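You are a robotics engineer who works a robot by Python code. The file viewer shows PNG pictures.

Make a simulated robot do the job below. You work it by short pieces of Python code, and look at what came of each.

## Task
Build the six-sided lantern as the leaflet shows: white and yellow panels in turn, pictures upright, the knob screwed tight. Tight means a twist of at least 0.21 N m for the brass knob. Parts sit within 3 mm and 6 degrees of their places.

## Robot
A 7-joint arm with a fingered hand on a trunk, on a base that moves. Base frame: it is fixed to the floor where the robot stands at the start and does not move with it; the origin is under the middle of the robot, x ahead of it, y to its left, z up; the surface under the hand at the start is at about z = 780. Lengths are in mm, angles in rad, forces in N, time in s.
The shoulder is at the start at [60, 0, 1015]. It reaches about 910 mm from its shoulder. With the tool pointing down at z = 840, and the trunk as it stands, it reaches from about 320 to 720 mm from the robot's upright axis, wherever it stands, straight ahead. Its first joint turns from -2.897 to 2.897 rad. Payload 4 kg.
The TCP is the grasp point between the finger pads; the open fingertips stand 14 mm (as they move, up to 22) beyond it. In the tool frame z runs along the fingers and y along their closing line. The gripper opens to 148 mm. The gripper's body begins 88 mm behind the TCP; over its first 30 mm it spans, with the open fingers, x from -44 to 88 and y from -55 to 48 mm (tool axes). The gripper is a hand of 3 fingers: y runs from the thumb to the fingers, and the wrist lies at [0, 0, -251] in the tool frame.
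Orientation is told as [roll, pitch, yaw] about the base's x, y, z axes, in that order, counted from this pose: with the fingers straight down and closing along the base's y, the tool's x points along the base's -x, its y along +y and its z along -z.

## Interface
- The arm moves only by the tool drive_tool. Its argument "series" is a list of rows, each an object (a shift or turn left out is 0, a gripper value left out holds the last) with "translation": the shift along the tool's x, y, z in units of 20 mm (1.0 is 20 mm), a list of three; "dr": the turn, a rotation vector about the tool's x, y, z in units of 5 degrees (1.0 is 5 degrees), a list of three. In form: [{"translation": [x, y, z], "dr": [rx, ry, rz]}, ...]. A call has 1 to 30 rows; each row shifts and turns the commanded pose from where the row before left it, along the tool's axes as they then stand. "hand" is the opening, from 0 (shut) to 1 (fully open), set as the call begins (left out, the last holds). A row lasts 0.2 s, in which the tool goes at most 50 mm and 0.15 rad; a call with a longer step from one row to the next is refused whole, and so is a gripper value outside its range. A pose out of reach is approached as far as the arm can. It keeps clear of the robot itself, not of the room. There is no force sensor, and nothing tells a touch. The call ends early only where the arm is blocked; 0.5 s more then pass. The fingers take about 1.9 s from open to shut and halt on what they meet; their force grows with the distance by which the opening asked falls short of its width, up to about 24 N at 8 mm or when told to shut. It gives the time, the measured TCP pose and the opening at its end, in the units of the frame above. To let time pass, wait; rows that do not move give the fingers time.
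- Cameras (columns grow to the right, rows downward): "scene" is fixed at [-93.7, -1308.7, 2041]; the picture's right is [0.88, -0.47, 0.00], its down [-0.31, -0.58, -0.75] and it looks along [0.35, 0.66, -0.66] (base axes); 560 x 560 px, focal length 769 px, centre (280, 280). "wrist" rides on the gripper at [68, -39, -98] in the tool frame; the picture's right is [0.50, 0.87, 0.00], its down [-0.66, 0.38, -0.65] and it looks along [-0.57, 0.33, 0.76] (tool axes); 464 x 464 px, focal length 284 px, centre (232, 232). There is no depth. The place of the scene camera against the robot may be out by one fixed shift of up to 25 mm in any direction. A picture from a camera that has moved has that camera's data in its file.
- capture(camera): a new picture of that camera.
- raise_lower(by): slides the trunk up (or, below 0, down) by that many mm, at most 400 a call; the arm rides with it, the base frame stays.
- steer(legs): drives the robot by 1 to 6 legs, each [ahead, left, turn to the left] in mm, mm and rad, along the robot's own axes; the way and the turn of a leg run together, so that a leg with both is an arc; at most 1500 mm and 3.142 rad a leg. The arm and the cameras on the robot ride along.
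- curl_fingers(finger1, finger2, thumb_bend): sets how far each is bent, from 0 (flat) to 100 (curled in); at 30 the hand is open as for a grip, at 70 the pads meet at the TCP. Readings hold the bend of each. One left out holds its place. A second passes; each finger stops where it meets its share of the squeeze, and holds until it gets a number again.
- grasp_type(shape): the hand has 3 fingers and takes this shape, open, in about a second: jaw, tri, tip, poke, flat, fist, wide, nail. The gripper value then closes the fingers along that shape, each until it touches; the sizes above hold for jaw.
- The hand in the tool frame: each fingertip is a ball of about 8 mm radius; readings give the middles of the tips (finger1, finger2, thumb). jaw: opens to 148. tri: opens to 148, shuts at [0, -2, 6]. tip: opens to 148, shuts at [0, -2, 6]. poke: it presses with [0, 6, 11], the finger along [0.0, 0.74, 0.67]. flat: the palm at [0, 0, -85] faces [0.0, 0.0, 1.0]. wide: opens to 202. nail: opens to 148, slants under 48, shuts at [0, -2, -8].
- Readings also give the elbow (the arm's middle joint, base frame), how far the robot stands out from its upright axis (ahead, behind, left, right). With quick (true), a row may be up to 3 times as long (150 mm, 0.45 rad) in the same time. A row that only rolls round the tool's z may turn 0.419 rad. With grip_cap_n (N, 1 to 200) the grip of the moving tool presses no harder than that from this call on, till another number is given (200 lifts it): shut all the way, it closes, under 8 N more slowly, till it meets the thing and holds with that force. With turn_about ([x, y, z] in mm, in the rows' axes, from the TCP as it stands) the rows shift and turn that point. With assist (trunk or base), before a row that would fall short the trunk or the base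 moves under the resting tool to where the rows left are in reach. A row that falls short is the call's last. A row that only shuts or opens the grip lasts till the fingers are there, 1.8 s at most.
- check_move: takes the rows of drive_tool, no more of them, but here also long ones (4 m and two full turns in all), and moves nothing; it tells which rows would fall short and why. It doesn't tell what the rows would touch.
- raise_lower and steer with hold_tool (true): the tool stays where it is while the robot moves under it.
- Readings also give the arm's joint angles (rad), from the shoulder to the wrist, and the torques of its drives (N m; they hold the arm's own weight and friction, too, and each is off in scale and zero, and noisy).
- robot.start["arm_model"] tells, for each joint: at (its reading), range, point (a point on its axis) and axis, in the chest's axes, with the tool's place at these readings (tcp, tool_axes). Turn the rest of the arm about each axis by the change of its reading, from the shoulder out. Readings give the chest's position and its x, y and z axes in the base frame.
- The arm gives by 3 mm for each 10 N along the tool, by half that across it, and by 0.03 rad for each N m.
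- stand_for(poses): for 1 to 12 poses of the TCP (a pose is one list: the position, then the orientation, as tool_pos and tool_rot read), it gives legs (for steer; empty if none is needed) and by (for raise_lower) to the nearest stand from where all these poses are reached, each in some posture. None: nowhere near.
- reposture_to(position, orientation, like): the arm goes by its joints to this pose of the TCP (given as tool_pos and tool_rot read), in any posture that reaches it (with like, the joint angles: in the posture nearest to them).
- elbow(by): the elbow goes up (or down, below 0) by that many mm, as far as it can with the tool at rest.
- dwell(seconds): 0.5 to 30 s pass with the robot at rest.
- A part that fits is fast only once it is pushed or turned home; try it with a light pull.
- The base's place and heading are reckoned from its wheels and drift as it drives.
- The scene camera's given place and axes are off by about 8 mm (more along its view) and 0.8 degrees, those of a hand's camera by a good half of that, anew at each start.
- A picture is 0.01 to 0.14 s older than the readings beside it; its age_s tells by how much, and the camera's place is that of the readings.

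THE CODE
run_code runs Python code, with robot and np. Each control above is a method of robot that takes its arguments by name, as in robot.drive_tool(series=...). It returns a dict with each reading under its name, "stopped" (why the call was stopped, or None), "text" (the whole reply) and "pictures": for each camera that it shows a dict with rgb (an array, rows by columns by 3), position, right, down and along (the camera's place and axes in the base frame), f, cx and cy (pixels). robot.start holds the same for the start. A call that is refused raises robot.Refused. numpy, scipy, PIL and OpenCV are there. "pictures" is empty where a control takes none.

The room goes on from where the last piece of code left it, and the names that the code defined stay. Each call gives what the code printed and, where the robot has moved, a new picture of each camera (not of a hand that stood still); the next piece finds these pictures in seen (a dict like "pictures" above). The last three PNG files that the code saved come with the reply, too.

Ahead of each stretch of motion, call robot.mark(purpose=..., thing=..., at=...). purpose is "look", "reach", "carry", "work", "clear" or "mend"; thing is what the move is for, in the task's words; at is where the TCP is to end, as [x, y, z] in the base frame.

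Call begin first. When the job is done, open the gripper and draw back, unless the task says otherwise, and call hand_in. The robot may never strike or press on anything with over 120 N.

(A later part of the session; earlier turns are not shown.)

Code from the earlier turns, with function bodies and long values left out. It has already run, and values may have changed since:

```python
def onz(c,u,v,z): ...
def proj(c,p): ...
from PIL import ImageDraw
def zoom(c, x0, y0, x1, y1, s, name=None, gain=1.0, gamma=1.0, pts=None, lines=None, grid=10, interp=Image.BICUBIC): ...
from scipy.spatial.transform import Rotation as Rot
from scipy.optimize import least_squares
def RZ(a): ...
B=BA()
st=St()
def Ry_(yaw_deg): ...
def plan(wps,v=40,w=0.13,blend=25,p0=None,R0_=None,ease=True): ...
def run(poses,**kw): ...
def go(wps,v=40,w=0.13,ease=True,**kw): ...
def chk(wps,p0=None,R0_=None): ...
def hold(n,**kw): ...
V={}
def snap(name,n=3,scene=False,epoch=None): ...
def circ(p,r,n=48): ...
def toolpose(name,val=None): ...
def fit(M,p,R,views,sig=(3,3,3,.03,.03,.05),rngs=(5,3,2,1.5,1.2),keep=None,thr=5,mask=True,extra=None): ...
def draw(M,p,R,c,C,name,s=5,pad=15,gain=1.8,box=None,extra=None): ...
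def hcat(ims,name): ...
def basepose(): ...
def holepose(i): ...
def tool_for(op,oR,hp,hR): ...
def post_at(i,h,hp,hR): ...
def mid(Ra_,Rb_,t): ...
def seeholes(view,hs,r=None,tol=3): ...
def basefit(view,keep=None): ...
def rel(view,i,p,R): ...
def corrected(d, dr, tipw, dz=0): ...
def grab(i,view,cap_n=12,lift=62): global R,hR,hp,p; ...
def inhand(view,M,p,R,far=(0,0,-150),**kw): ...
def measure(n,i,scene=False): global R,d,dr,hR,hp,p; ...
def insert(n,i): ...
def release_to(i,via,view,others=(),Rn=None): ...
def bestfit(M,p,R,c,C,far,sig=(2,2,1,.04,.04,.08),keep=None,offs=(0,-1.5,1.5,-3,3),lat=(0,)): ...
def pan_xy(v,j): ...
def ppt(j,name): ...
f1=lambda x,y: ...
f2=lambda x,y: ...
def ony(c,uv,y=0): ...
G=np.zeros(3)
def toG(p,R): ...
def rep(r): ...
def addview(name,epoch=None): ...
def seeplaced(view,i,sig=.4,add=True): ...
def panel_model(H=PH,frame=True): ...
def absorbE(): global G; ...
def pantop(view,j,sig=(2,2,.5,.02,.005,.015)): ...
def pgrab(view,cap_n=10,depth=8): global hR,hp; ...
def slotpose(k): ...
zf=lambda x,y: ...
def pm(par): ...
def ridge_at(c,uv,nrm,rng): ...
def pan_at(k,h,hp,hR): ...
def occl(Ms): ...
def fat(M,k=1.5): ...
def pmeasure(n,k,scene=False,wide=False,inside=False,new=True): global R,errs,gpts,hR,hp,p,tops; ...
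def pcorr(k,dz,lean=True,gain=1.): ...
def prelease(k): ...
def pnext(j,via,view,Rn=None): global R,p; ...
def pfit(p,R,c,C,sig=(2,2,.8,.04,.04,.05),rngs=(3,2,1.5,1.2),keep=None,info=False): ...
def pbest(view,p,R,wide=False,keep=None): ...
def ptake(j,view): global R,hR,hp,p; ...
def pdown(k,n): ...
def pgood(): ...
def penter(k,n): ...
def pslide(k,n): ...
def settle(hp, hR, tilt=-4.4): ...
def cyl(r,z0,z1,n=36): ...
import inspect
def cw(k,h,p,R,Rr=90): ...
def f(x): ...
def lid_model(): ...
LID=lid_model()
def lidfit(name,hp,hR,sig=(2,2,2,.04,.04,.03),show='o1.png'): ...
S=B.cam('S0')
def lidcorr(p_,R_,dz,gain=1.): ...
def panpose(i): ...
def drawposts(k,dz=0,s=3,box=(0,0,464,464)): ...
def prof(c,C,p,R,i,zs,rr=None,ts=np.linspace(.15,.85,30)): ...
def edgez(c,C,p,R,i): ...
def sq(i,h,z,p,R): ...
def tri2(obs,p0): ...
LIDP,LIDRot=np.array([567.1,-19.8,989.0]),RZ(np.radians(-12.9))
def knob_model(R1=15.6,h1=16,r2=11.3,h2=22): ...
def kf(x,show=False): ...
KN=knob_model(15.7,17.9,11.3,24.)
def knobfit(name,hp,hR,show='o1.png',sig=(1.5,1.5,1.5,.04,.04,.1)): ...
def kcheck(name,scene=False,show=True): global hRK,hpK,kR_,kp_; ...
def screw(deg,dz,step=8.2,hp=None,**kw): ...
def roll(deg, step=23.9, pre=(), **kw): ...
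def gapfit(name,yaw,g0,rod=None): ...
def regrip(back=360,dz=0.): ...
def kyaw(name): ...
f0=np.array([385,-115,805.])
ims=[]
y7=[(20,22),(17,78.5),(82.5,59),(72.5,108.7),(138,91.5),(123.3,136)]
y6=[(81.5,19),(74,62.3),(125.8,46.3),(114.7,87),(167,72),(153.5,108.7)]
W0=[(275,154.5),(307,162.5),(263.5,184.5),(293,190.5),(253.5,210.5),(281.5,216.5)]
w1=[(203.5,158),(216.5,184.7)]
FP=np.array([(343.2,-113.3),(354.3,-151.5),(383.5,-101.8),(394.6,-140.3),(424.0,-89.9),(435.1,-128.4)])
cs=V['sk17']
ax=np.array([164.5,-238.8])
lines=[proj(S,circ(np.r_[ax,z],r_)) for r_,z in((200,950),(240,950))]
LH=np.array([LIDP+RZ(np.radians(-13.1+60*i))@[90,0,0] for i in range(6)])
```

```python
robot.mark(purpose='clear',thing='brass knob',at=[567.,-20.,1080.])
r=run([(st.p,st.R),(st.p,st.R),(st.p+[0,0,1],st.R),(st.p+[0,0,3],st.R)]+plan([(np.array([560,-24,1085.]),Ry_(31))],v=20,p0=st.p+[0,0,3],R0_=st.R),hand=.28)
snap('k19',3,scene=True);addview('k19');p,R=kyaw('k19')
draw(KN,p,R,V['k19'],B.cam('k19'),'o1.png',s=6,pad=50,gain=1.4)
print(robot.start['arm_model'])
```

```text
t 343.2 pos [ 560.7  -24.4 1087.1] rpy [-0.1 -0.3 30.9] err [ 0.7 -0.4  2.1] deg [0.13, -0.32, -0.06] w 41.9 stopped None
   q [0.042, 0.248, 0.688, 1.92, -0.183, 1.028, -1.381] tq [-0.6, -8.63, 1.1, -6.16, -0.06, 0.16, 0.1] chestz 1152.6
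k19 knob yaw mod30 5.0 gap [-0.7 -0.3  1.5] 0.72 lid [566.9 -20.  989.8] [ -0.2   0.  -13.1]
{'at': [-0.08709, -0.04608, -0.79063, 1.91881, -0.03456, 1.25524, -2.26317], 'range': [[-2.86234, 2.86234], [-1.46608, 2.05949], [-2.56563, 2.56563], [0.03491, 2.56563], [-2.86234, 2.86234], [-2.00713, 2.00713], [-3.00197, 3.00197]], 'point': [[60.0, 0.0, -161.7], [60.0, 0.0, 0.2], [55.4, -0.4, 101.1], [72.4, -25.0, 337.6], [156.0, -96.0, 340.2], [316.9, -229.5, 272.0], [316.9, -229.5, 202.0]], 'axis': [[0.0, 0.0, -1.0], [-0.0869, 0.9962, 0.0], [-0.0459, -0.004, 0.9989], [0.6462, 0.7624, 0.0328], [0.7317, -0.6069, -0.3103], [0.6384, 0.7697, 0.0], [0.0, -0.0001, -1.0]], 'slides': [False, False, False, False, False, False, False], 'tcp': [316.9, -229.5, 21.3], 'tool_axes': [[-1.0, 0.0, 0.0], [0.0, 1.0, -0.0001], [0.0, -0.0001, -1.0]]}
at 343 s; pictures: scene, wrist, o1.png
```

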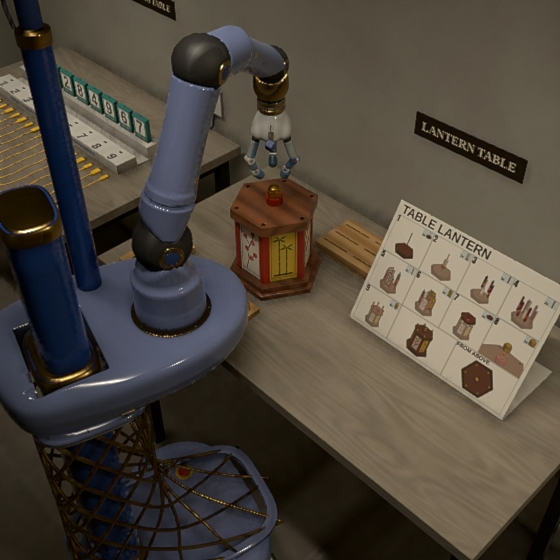

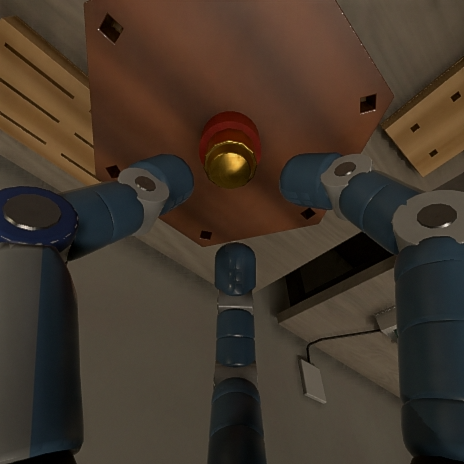

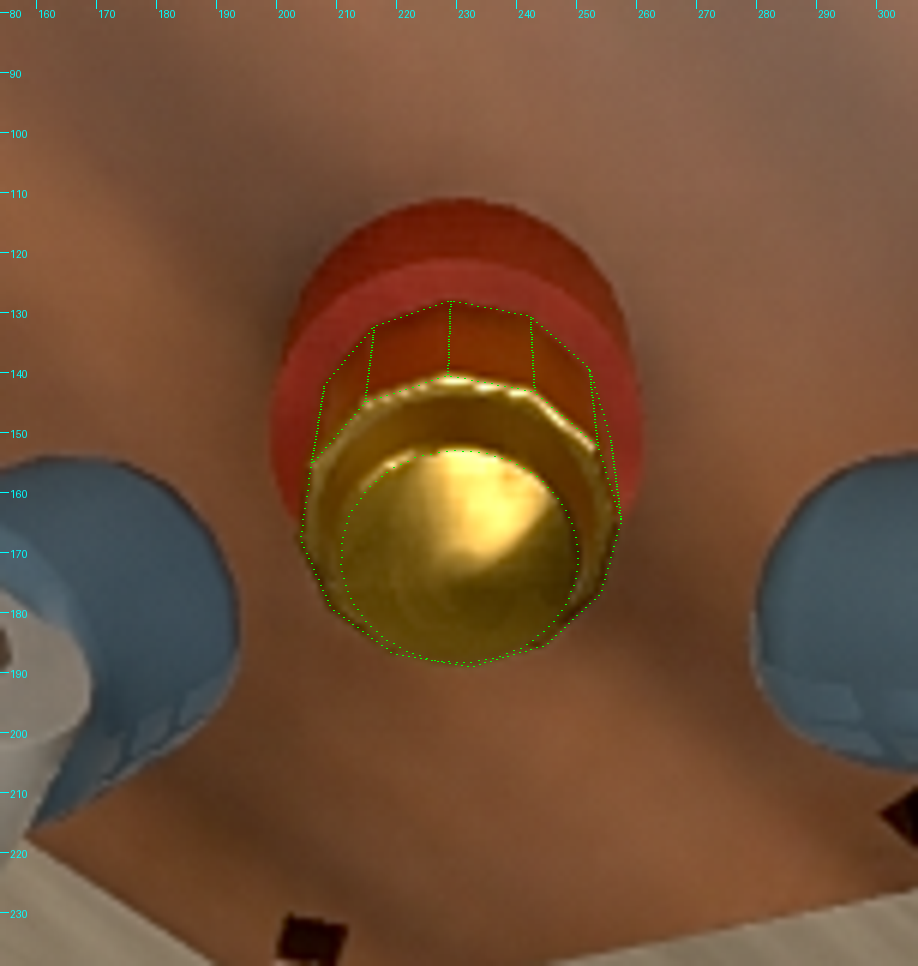

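```python
robot.mark(purpose='reach',thing='finial',at=[354.3,-151.5,812.])
r=robot.steer(legs=[[-163,215,0]],hold_tool=True);rep(r);print(r['text'])
snap('m0',3,scene=True)
```

```text
t 348.9 pos [ 564.6  -32.  1087.7] rpy [ 0.2 -0.2 30.9] err [ 4.6 -8.   2.7] deg [0.24, -0.06, -0.06] w 41.9 stopped None
   q [0.365, 0.531, 0.508, 1.497, -0.265, 1.182, -1.92] tq [-0.34, -13.36, 1.68, -6.17, -0.1, -0.02, 0.07] chestz 1153.9
time_s: 348.9
tool_pos: [563.4, -31.6, 1087.7]
tool_rot: [0.003, -0.003, 0.541]
gripper_width: 41.9
shape: jaw
bend: [59.0, 59.0, 58.0]
fingertips: [[24.9, 13.5, 5.8], [-24.5, 13.4, 5.8], [-0.1, -29.0, 5.8]]
joint angles: [0.365, 0.531, 0.508, 1.497, -0.265, 1.182, -1.92]
joint torques: [-0.34, -13.36, 1.68, -6.17, -0.1, -0.02, 0.07]
elbow: [254.0, -84.2, 1427.3]
trunk travel left (down, up): [-588.0, 2.0]
robot x, y, heading: [3.8, -35.2, 0.001]
stands out: [609.0, 311.0, 310.0, 288.0]
chest position: [3.0, -32.1, 1153.9]
chest axes: [[1.0, 0.0042, 0.0004], [-0.0042, 1.0, 0.0], [-0.0004, 0.0, 1.0]]
at 349 s; pictures: scene, wrist
```

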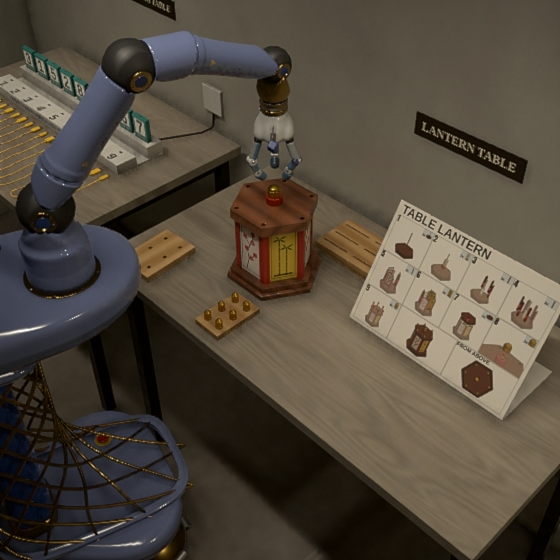

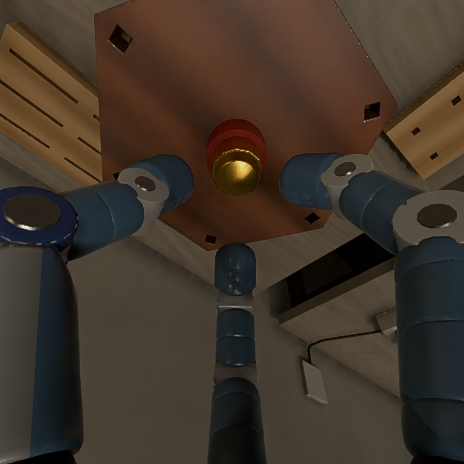

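```python
LIDP=np.array([566.9,-19.9,989.8]);LIDRot=RZ(np.radians(-13.1))
EPOCH=2;B.add('E2',[0,0,0],[4,4,.006])
addview('m0');C=B.cam('m0')
q,Q,inf=fit(LID,LIDP,LIDRot,[(V['m0'],C)],sig=(6,6,2,.01,.01,.03),rngs=(10,7,5,3,2,1.5,1.2),keep=lambda P,W:(P[:,2]>-1)&(np.hypot(P[:,0],P[:,1])>30));print(q,np.degrees(Rot.from_matrix(Q).as_rotvec()).round(2),inf)
draw(LID,q,Q,V['m0'],C,'o1.png',s=2,box=(0,0,464,464),gain=1.3)
st.p,st.R=toolpose('m0');st.R=Ry_(31)
dth=np.radians(-13.1)-Rot.from_matrix(Q).as_rotvec()[2];dth*=.5
B.val['E2']=np.r_[(LIDP-RZ(dth)@q)[:2],dth];absorbE();print(G,st.p,toolpose('m0')[0])
LH=np.array([LIDP+RZ(np.radians(-13.1+60*i))@[90,0,0] for i in range(6)])
Rf=Ry_(31)
W=[(np.array([420,-130,1060.]),Rf),(np.r_[FP[1],960],Rf),(np.r_[FP[1],812],Rf),(np.r_[FP[1],1060],Rf),(np.r_[LH[0,:2],1075],Ry_(1.5)),(np.r_[LH[1,:2],1075],Ry_(61)),(np.r_[FP[0],1060],Rf),(np.r_[FP[0],812],Rf)]
chk(W)
zoom(V['sm0'],190,285,270,345,12,'o2.png',1.5,gamma=.8,pts=proj(S,np.c_[FP,np.full(6,821.5)]))
```

```text
[569.5 -22.7 990.1] [ -0.1  -0.1 -13.1] {'n': [144], 'rms': 0.42, 'sd': [0.07, 0.07, 0.1, 0.11, 0.11, 0.05]}
[-1.4  2.8 -0. ] [ 562.   -30.4 1086.8] [ 562.   -30.4 1086.8]
every row is in reach
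fingertips at the last pose, as now bent (base frame): [[317.0, -114.0, 805.0], [359.0, -89.0, 805.0], [360.0, -139.0, 805.0]]
at 349 s; pictures: scene, wrist, o1.png, o2.png
```

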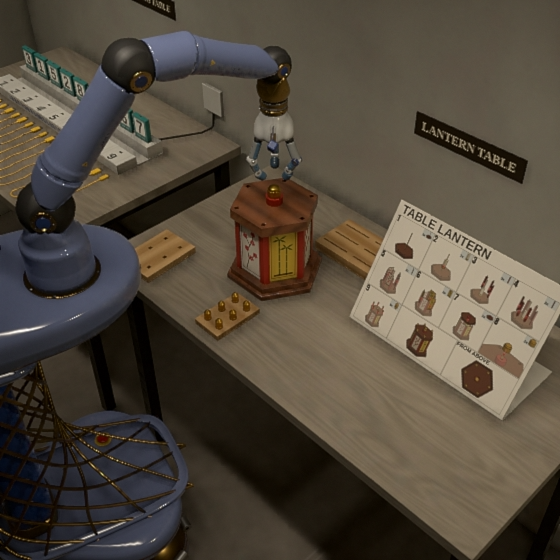

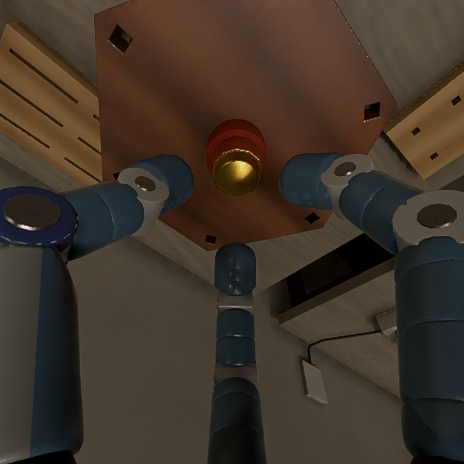

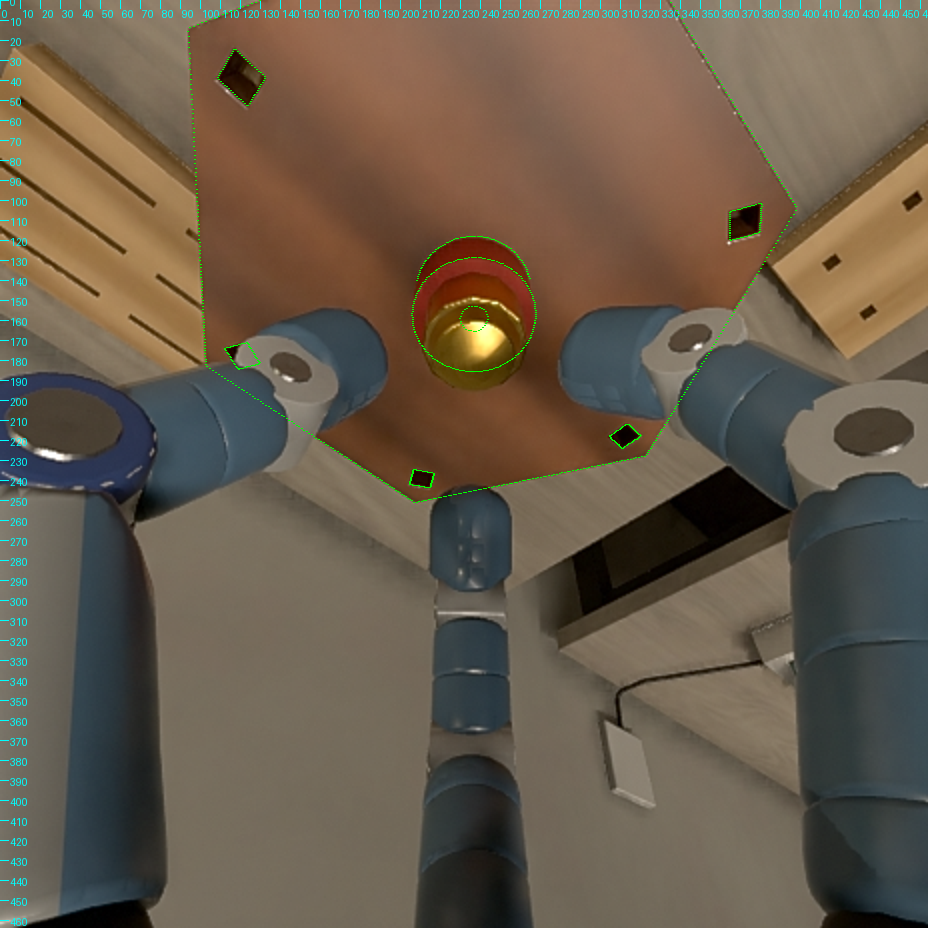

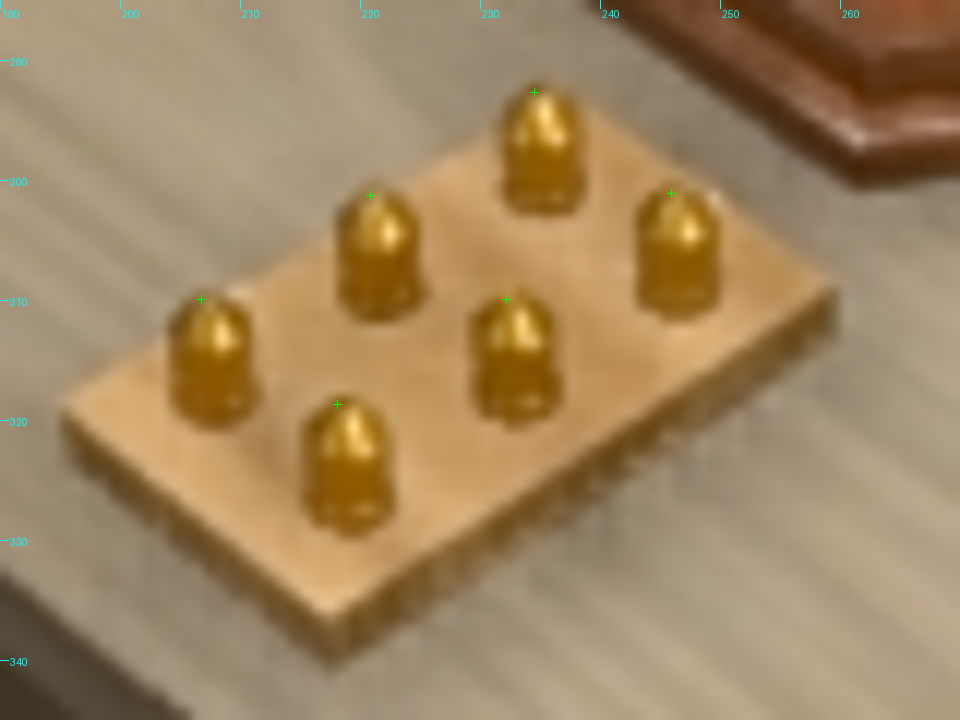

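```python
r=go([(np.array([440,-120,1062.]),Rf),(np.array([362,-149,960.]),Rf),(np.r_[FP[1],852],Rf)],v=34,hand=.205)
snap('m1',3);addview('m1');C=B.cam('m1');print(toolpose('m1')[0])
zoom(V['m1'],130,110,400,330,5,'o1.png',1.6,gamma=.8,pts=proj(C,np.c_[FP,np.full(6,821.5)]))
```

```text
t 352.5 pos [ 355.6 -150.2  853.5] rpy [ 0.2 -0.2 31. ] err [1.3 1.3 1.5] deg [0.24, -0.06, -0.04] w 30.8 stopped None
   q [0.567, 0.597, 0.18, 2.351, -0.449, 0.223, -2.087] tq [-0.6, -12.12, 0.49, -2.17, -0.03, 0.1, 0.1] chestz 1153.9
[ 354.9 -150.6  853.1]
at 353 s; pictures: scene, wrist, o1.png
```

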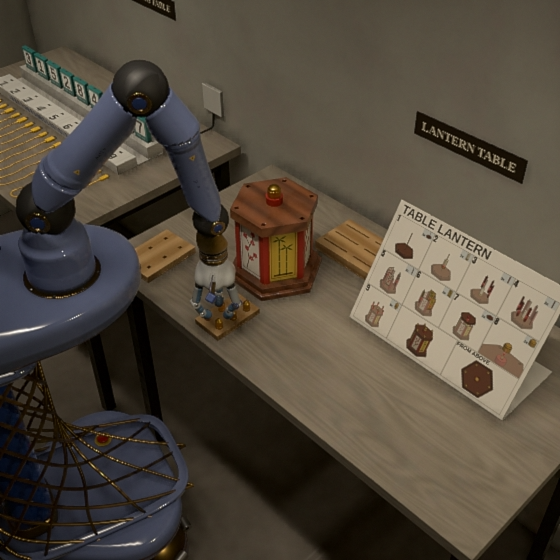

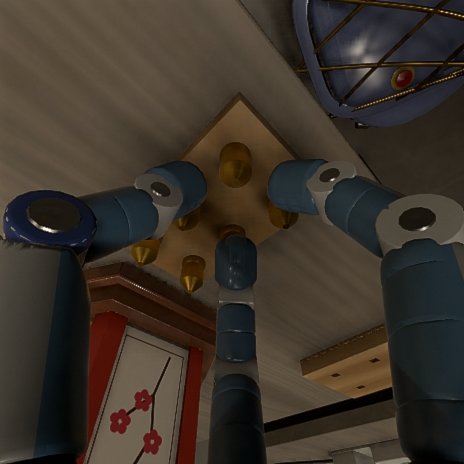

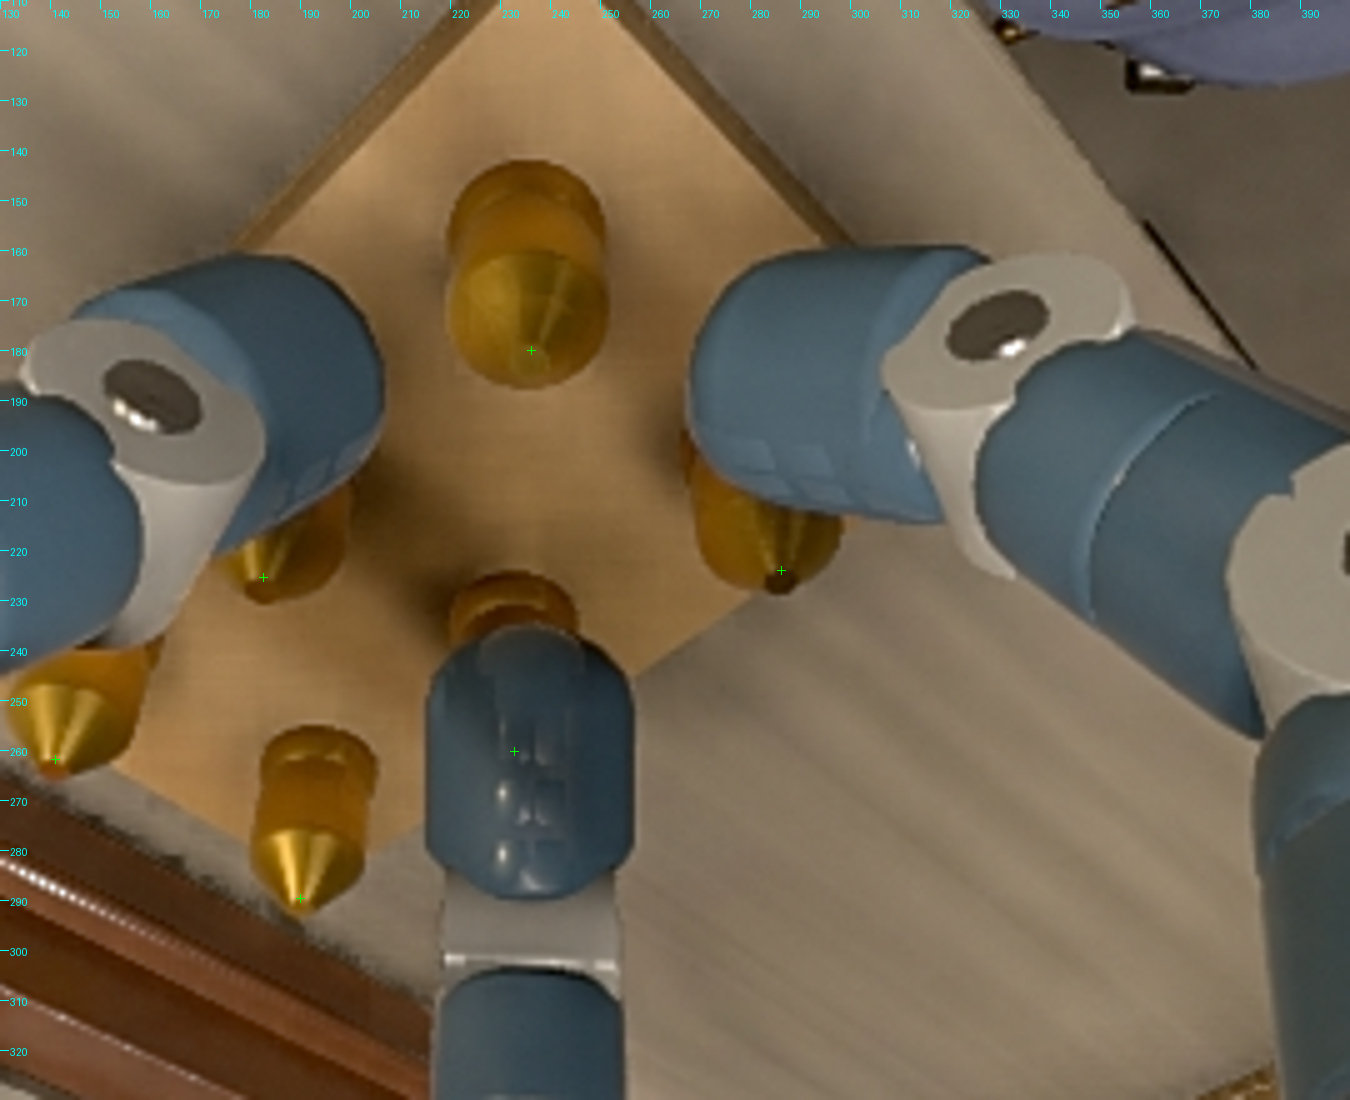

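```python
def ext(C,p,r):
    uv=proj(C,circ(p,r,90));return uv[:,0].min(),uv[:,0].max(),uv[:,1].min(),uv[:,1].max()
def ff(x):
    r0,r1,z1,z2,zb=x[:5];res=[]
    for xy,ob in((x[5:7],[219.7,251.3,141.7,219.5,251.8,160,187.5,235.7,181.3]),(x[7:9],[182,205.3,254.8,180,202.8,275.7,None,190.3,291.5])):
        a=ext(C,np.r_[xy,zb],r0);b=ext(C,np.r_[xy,zb+z1],r1);t=proj(C,np.r_[xy,zb+z2])
        res+=[m-o for m,o in zip([a[0],a[1],a[2],b[0],b[1],b[2],b[3],t[0],t[1]],ob) if o is not None]
    return np.r_[res,(zb-793.8)/.7,(x[7:9]-x[5:7]-(FP[4]-FP[1]))/.7]
o=least_squares(ff,np.r_[9,8,18,28,794,FP[1],FP[4]]);print(o.x.round(2),o.fun.round(1))
hcat([zoom(V['m1'],205,130,265,195,10,None,2,gamma=.8),zoom(V['m1'],165,240,225,305,10,None,2,gamma=.8)],'o1.png')
```

```text
[   8.9    8.2   19.9   27.2  794.1  355.1 -150.8  425.   -88.6] [ 0.1 -0.2 -0.1  0.3 -0.3 -0.2  0.4  0.1  0.5  0.5  0.3 -0.5 -0.2 -0.2 -0.3 -0.3 -0.5  0.5  0.4  0.7]
at 353 s; pictures: o1.png
```

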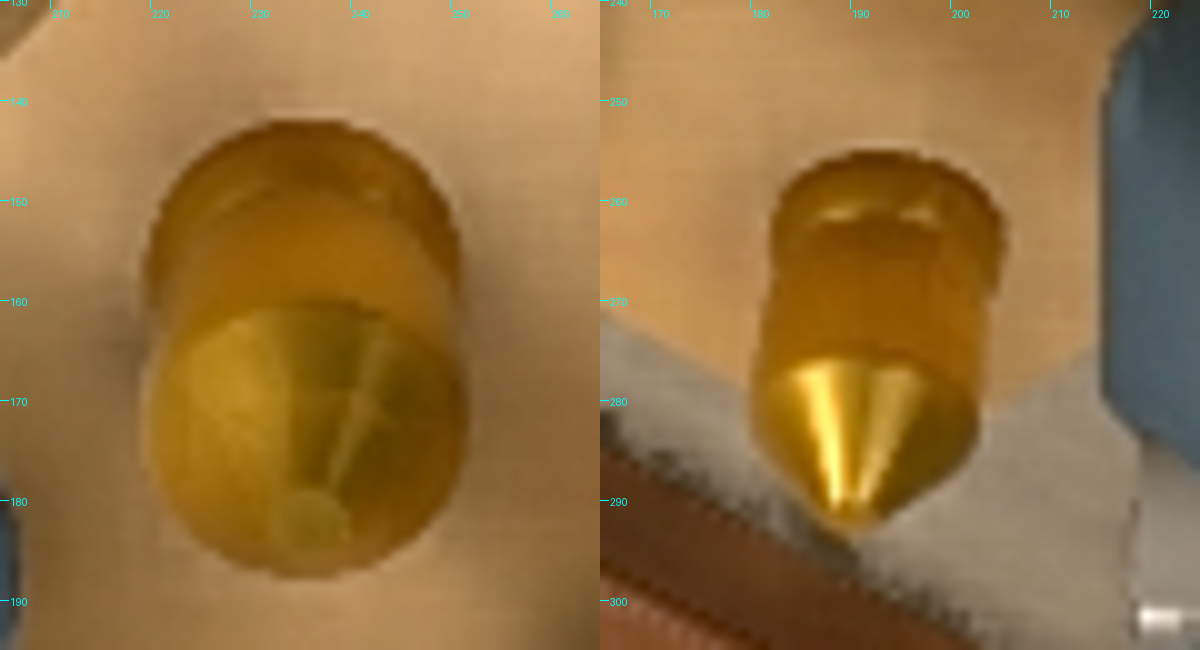

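```python
def rev(prof,n=24):
    t=np.linspace(0,2*np.pi,n,endpoint=False);T=[]
    rg=lambda r,z:np.c_[r*np.cos(t),r*np.sin(t),np.full(n,z)]
    for (r0,z0),(r1,z1) in zip(prof[:-1],prof[1:]):
        a,b=rg(r0,z0),rg(r1,z1)
        for i in range(n): j=(i+1)%n;T+=[(a[i],a[j],b[j]),(a[i],b[j],b[i])]
    return T,rg
def fin_model():
    T,rg=rev([(0.01,0),(8.8,0),(8.8,1.5),(7.4,4.5),(8.1,19.9),(1.9,27.4),(0.01,27.4)]);E=[]
    for r_,z in((8.95,0),(8.25,19.9),(2.0,27.45)):
        a=rg(r_,z);E+=[(a[i],a[(i+1)%24]) for i in range(24)]
    return dict(T=np.array(T),E=np.array(E))
FIN=fin_model()
def finfit(name,p0,R0=np.eye(3),sig=(2,2,1.,.05,.05,.001),show='o1.png',rngs=(5,3,2,1.5,1.2),s=8,pad=35):
    p,R,inf=fit(FIN,p0,R0,[(V[name],B.cam(name))],sig=sig,rngs=rngs,thr=3);tp,tR=toolpose(name)
    print(name,'finial',p,'tilt',np.degrees(np.cross([0,0,1],R[:,2]))[:2].round(1),'hand',tR.T@(p-tp),inf)
    if show: draw(FIN,p,R,V[name],B.cam(name),show,s=s,pad=pad,gain=1.7)
    return p,R,tR.T@(p-tp),tR.T@R
fp,fR,_,_=finfit('m1',np.r_[355.1,-150.8,794.1],sig=(2,2,.3,.005,.005,.001),show=None)
tp,tR=toolpose('m1')
tg=np.r_[st.p[:2]+(fp-tp)[:2]*.6+[.2,.2],811.6]
r=go([(tg,Rf)],v=14)
r=hold(1,hand=0.,grip_cap_n=10);print(r['fingertips'])
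snap('m2',3);addview('m2');fp,fR,hpF,hRF=finfit('m2',fp,sig=(2,2,.5,.03,.03,.001))
robot.mark(purpose='carry',thing='finial',at=[float(LH[0,0]),float(LH[0,1]),1008.])
r=go([(st.p+[0,0,38],Rf)],v=9);print(r['fingertips'])
snap('m3',3,scene=True);addview('m3');tp,tR=toolpose('m3');fp,fR,hpF,hRF=finfit('m3',tp+tR@hpF,tR@hRF,sig=(1.5,1.5,1,.05,.05,.001),show='o2.png',pad=55,s=6)
zoom(V['sm3'],195,290,245,340,16,'o3.png',1.5,gamma=.8)
```

```text
m1 finial [ 355.1 -150.6  794. ] tilt [ 0. -0.] hand [-0.  -0.3 59.1] {'n': [54], 'rms': 0.37, 'sd': [0.11, 0.16, 0.28, 0.24, 0.23, 0.06]}
t 353.8 pos [ 354.2 -149.   810.6] rpy [ 0.3  0.  30.7] err [-0.4  2.4 -1. ] deg [0.25, 0.15, -0.27] w 30.8 stopped None
   q [0.475, 0.73, 0.082, 2.321, -0.483, 0.106, -2.039] tq [-0.74, -13.01, 0.27, -1.45, -0.01, 0.04, 0.11] chestz 1154.0
t 355.1 pos [ 354.2 -149.2  810.5] rpy [ 0.2 -0.1 30.7] err [-0.4  2.2 -1.1] deg [0.21, -0.01, -0.27] w 13.5 stopped None
   q [0.473, 0.728, 0.079, 2.323, -0.483, 0.105, -2.039] tq [-1.06, -12.04, 0.4, -1.64, -0.02, -0.02, 0.1] chestz 1153.9
[[12.2, 7.7, 5.9], [-10.8, 6.6, 5.1], [-0.1, -14.6, 5.5]]
m2 finial [ 354.4 -149.3  794. ] tilt [-0.2 -0.7] hand [-0.4 -0.4 17.1] {'n': [33], 'rms': 0.29, 'sd': [0.29, 0.28, 0.44, 0.56, 0.61, 0.06]}
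t 356.7 pos [ 354.5 -149.8  849.9] rpy [ 0.1 -0.2 30.8] err [-0.1  1.6  0.3] deg [0.14, -0.12, -0.16] w 12.8 stopped None
   q [0.559, 0.606, 0.176, 2.353, -0.468, 0.213, -2.063] tq [0.1, -11.51, 0.84, -2.52, 0.03, 0.16, 0.05] chestz 1153.9
[[12.2, 7.7, 5.9], [-10.8, 6.6, 5.1], [0.2, -13.3, 6.4]]
m3 finial [ 354.9 -149.4  831.9] tilt [ 1.2 -0.9] hand [-0.5 -0.1 16.9] {'n': [27], 'rms': 0.43, 'sd': [0.33, 0.41, 0.71, 0.74, 0.79, 0.06]}
at 357 s; pictures: scene, wrist, o1.png, o2.png, o3.png
```

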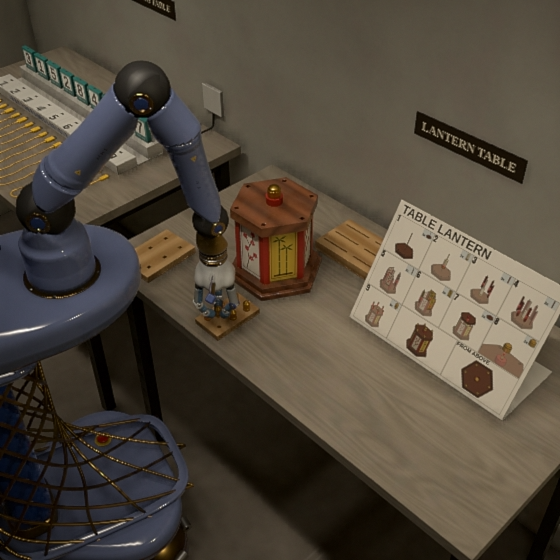

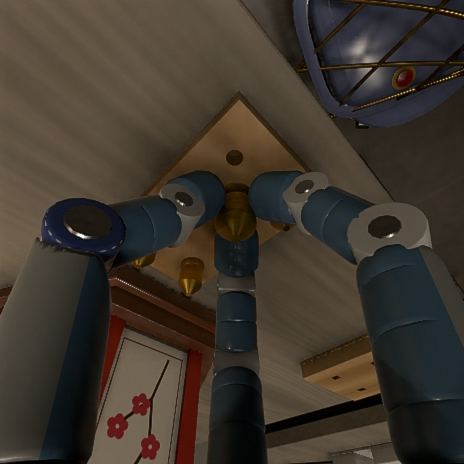

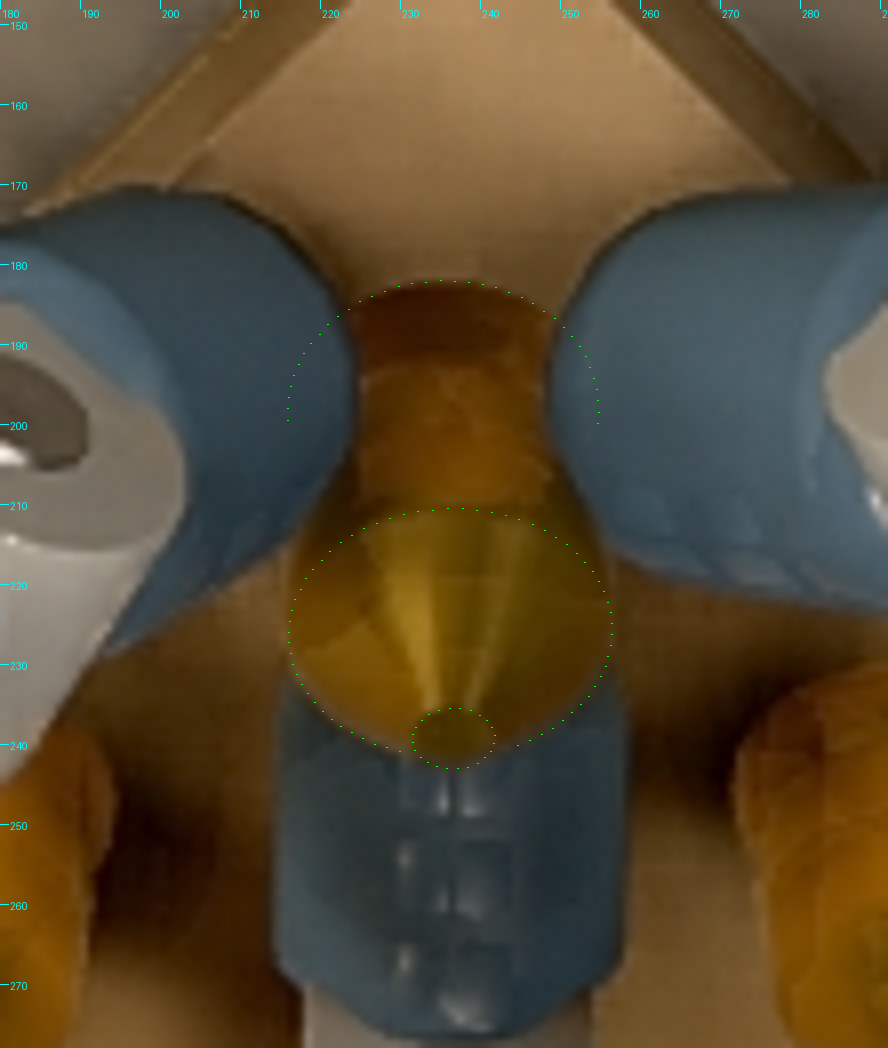

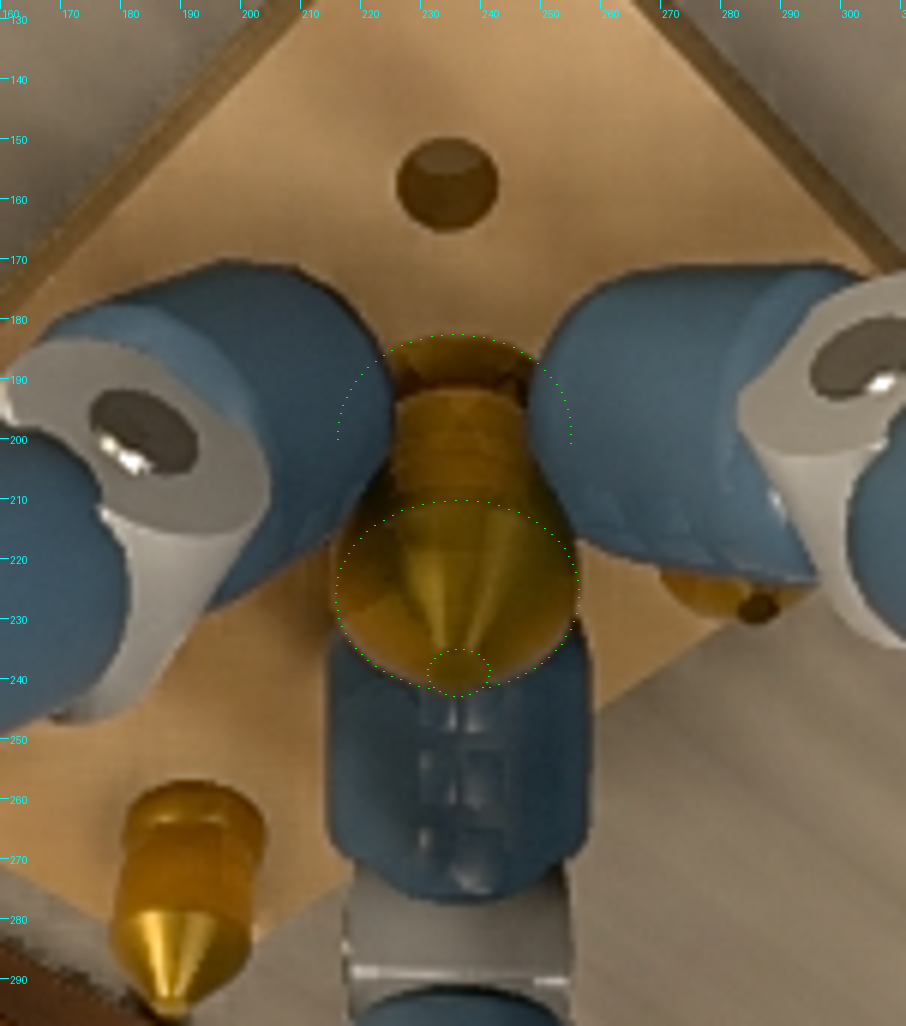

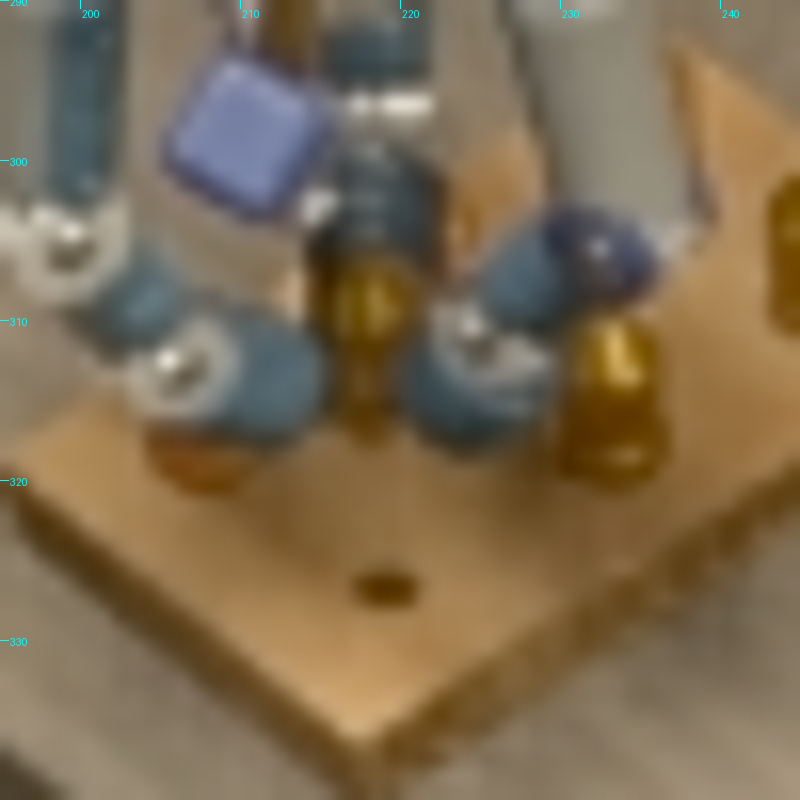

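```python
def lidnow(name):
    q,Q,inf=fit(LID,LIDP,LIDRot,[(V[name],B.cam(name))],sig=(3,3,1.5,.005,.005,.008),rngs=(7,5,3,2,1.5,1.2),keep=lambda P,W:(P[:,2]>-1)&(np.hypot(P[:,0],P[:,1])>30))
    print(name,'lid',q,np.degrees(Rot.from_matrix(Q).as_rotvec()).round(2),inf['n'],inf['rms']);return q,Q
def look(name,i,scene=False):
    global fp,fR,hpF,hRF
    snap(name,3,scene=scene);addview(name);tp,tR=toolpose(name);c=V[name];C=B.cam(name)
    fp,fR,hpF,hRF=finfit(name,tp+tR@hpF,tR@hRF,sig=(1.,1.,.7,.03,.03,.001),show=None,rngs=(3,2,1.5,1.2))
    q,Q=lidnow(name);h=q+Q@RZ(i*np.pi/3)@[90,0,0];tip=fp-fR[:,2]*8
    print('  hole',h,'peg tip - hole',tip-h,'foot above lid',(fp-h)[2].round(1))
    im=draw(FIN,fp,fR,c,C,None,s=7,box=(175,135,295,255),gain=1.8);d=ImageDraw.Draw(im)
    uv=proj(C,sq(i,4.6,0,q,Q));d.line([((u-175)*7,(v-135)*7) for u,v in uv],fill='cyan');im.save('o1.png')
    return h,tip
def carry(i,via,hover=15.):
    R=Rf;pT=LH[i]+[0,0,hover]-R@hpF
    wps=[(np.r_[st.p[:2]+via[0],1000.],R)]+[(np.r_[v,1058.],R) for v in via[1:]]+[(np.r_[pT[:2],1056.],R),(pT,R,14)]
    return go(wps,v=36)
r=carry(0,[(8,0),(440,-140),(600,-105)])
h,tip=look('m4',0)
```

```text
t 360.6 pos [ 655.2  -39.8 1022.7] rpy [ 0.2 -0.2 30.8] err [1.2 0.7 1. ] deg [0.24, -0.06, -0.16] w 11.8 stopped None
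   q [0.258, 0.888, 0.469, 1.075, -0.374, 1.255, -1.936] tq [0.04, -18.88, 2.33, -5.88, 0.0, -0.01, 0.11] chestz 1152.8
m4 finial [ 654.7  -40.7 1005.1] tilt [1.3 0. ] hand [-0.5 -0.5 17. ] {'n': [29], 'rms': 0.32, 'sd': [0.3, 0.3, 0.52, 0.55, 0.63, 0.06]}
m4 lid [566.7 -20.4 990.4] [ -0.    0.  -13.3] [62] 0.46
  hole [654.3 -41.1 990.4] peg tip - hole [0.4 0.6 6.7] foot above lid 14.7
at 361 s; pictures: scene, wrist, o1.png
```

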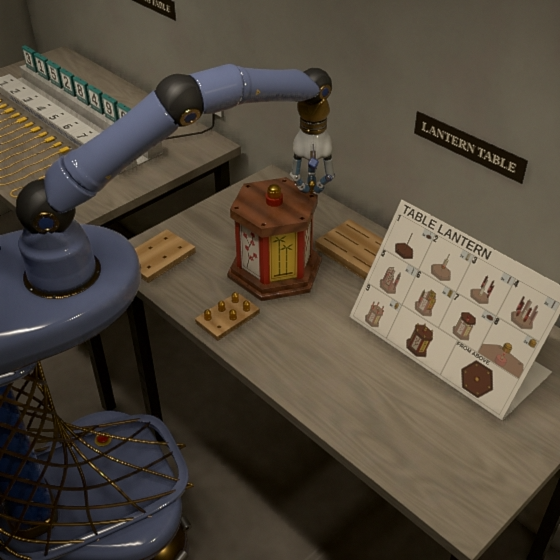

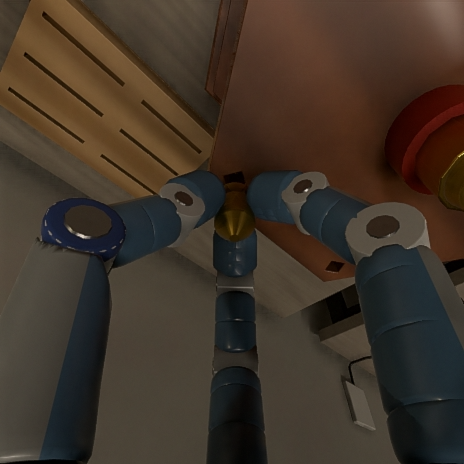

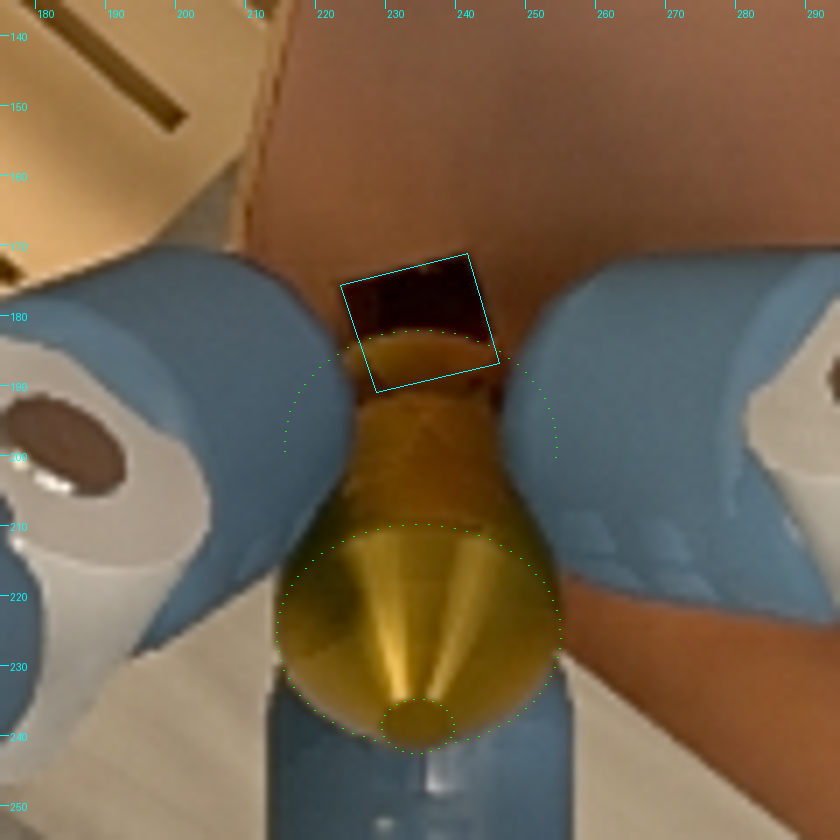

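```python
d=(h-tip)[:2]*.8
p1,R1=corrected(d,np.radians([-.6,0,0]),tip,-3)
r=go([(p1,R1),(p1+[0,0,-7],R1)],v=3)
h,tip=look('m5',0)
```

```text
t 362.1 pos [ 655.5  -41.  1012.2] rpy [-0.1  0.3 31. ] err [ 1.8 -0.3  0.5] deg [0.37, 0.27, -0.05] w 12.3 stopped None
   q [0.253, 0.901, 0.463, 1.082, -0.382, 1.241, -1.93] tq [-0.08, -18.84, 2.08, -6.06, -0.14, 0.05, 0.08] chestz 1152.8
m5 finial [655.3 -40.8 994.9] tilt [ 1.4 -0.6] hand [-0.9 -0.5 17. ] {'n': [27], 'rms': 0.34, 'sd': [0.41, 0.37, 0.55, 0.78, 0.83, 0.06]}
m5 lid [566.6 -20.6 991. ] [ -0.1  -0.1 -13.4] [47] 0.51
  hole [654.2 -41.5 991.1] peg tip - hole [ 1.2  0.9 -4.2] foot above lid 3.8
at 362 s; pictures: scene, wrist, o1.png
```

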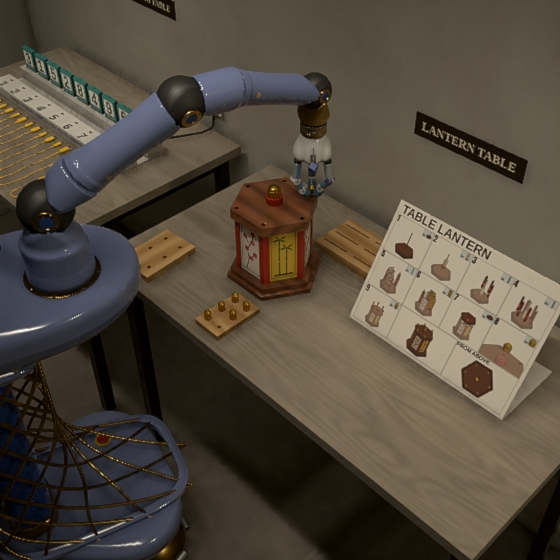

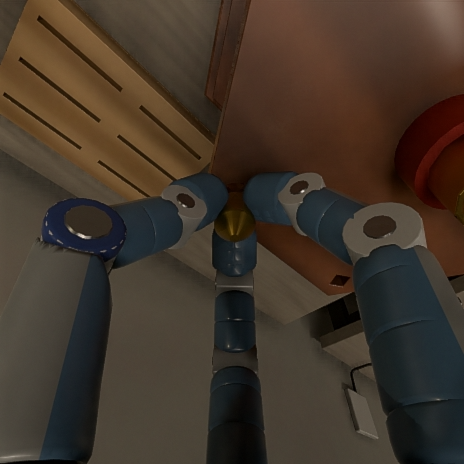

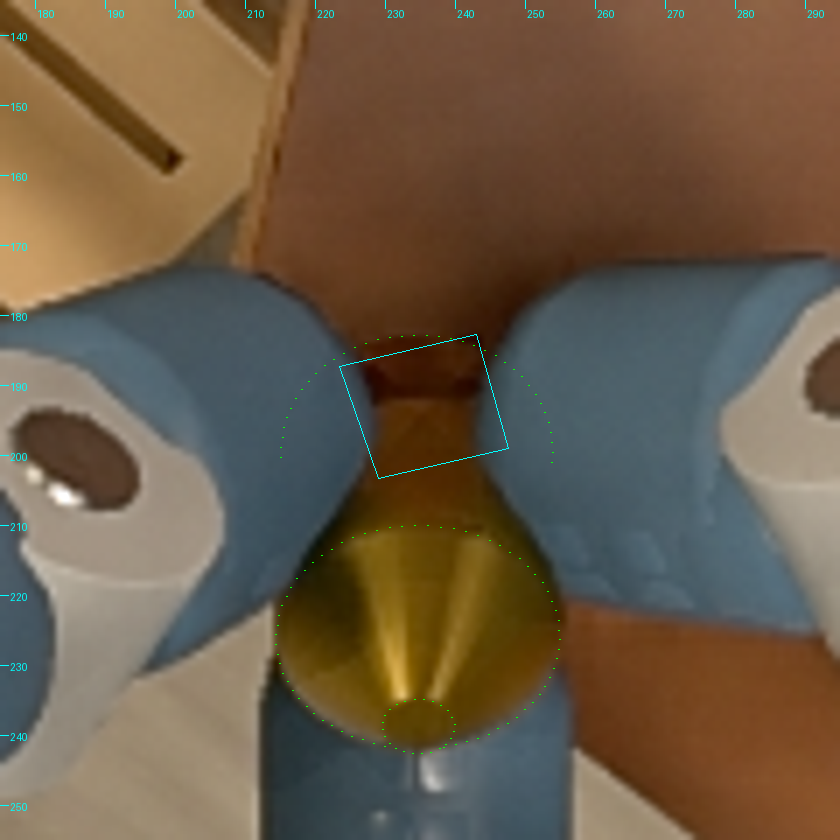

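```python
robot.mark(purpose='work',thing='finial',at=[float(LH[0,0]),float(LH[0,1]),1006.])
r=go([(st.p+[-.6,-.4,-6.5],st.R)],v=2.5);print(r['fingertips'])
h,tip=look('m6',0,scene=True)
zoom(V['sm6'],290,170,340,220,16,'o2.png',1.5,gamma=.8)
```

```text
t 363.6 pos [ 653.5  -40.4 1006.7] rpy [-0.2  0.2 30.8] err [0.4 0.7 1.5] deg [0.32, 0.03, -0.22] w 10.5 stopped None
   q [0.255, 0.901, 0.461, 1.1, -0.384, 1.222, -1.925] tq [-0.43, -16.48, 1.87, -4.74, 0.02, 0.52, 0.09] chestz 1152.9
[[10.4, 5.9, 6.5], [-11.2, 4.9, 5.3], [-0.1, -12.8, 5.7]]
m6 finial [653.8 -40.6 989.4] tilt [ 0.4 -1.1] hand [-1.1 -0.6 16.9] {'n': [26], 'rms': 0.39, 'sd': [0.41, 0.38, 0.57, 0.72, 0.86, 0.06]}
m6 lid [566.4 -20.1 989.9] [  0.   -0.  -13.2] [47] 0.45
  hole [654.  -40.7 990. ] peg tip - hole [-0.   0.1 -8.5] foot above lid -0.5
at 364 s; pictures: scene, wrist, o1.png, o2.png
```

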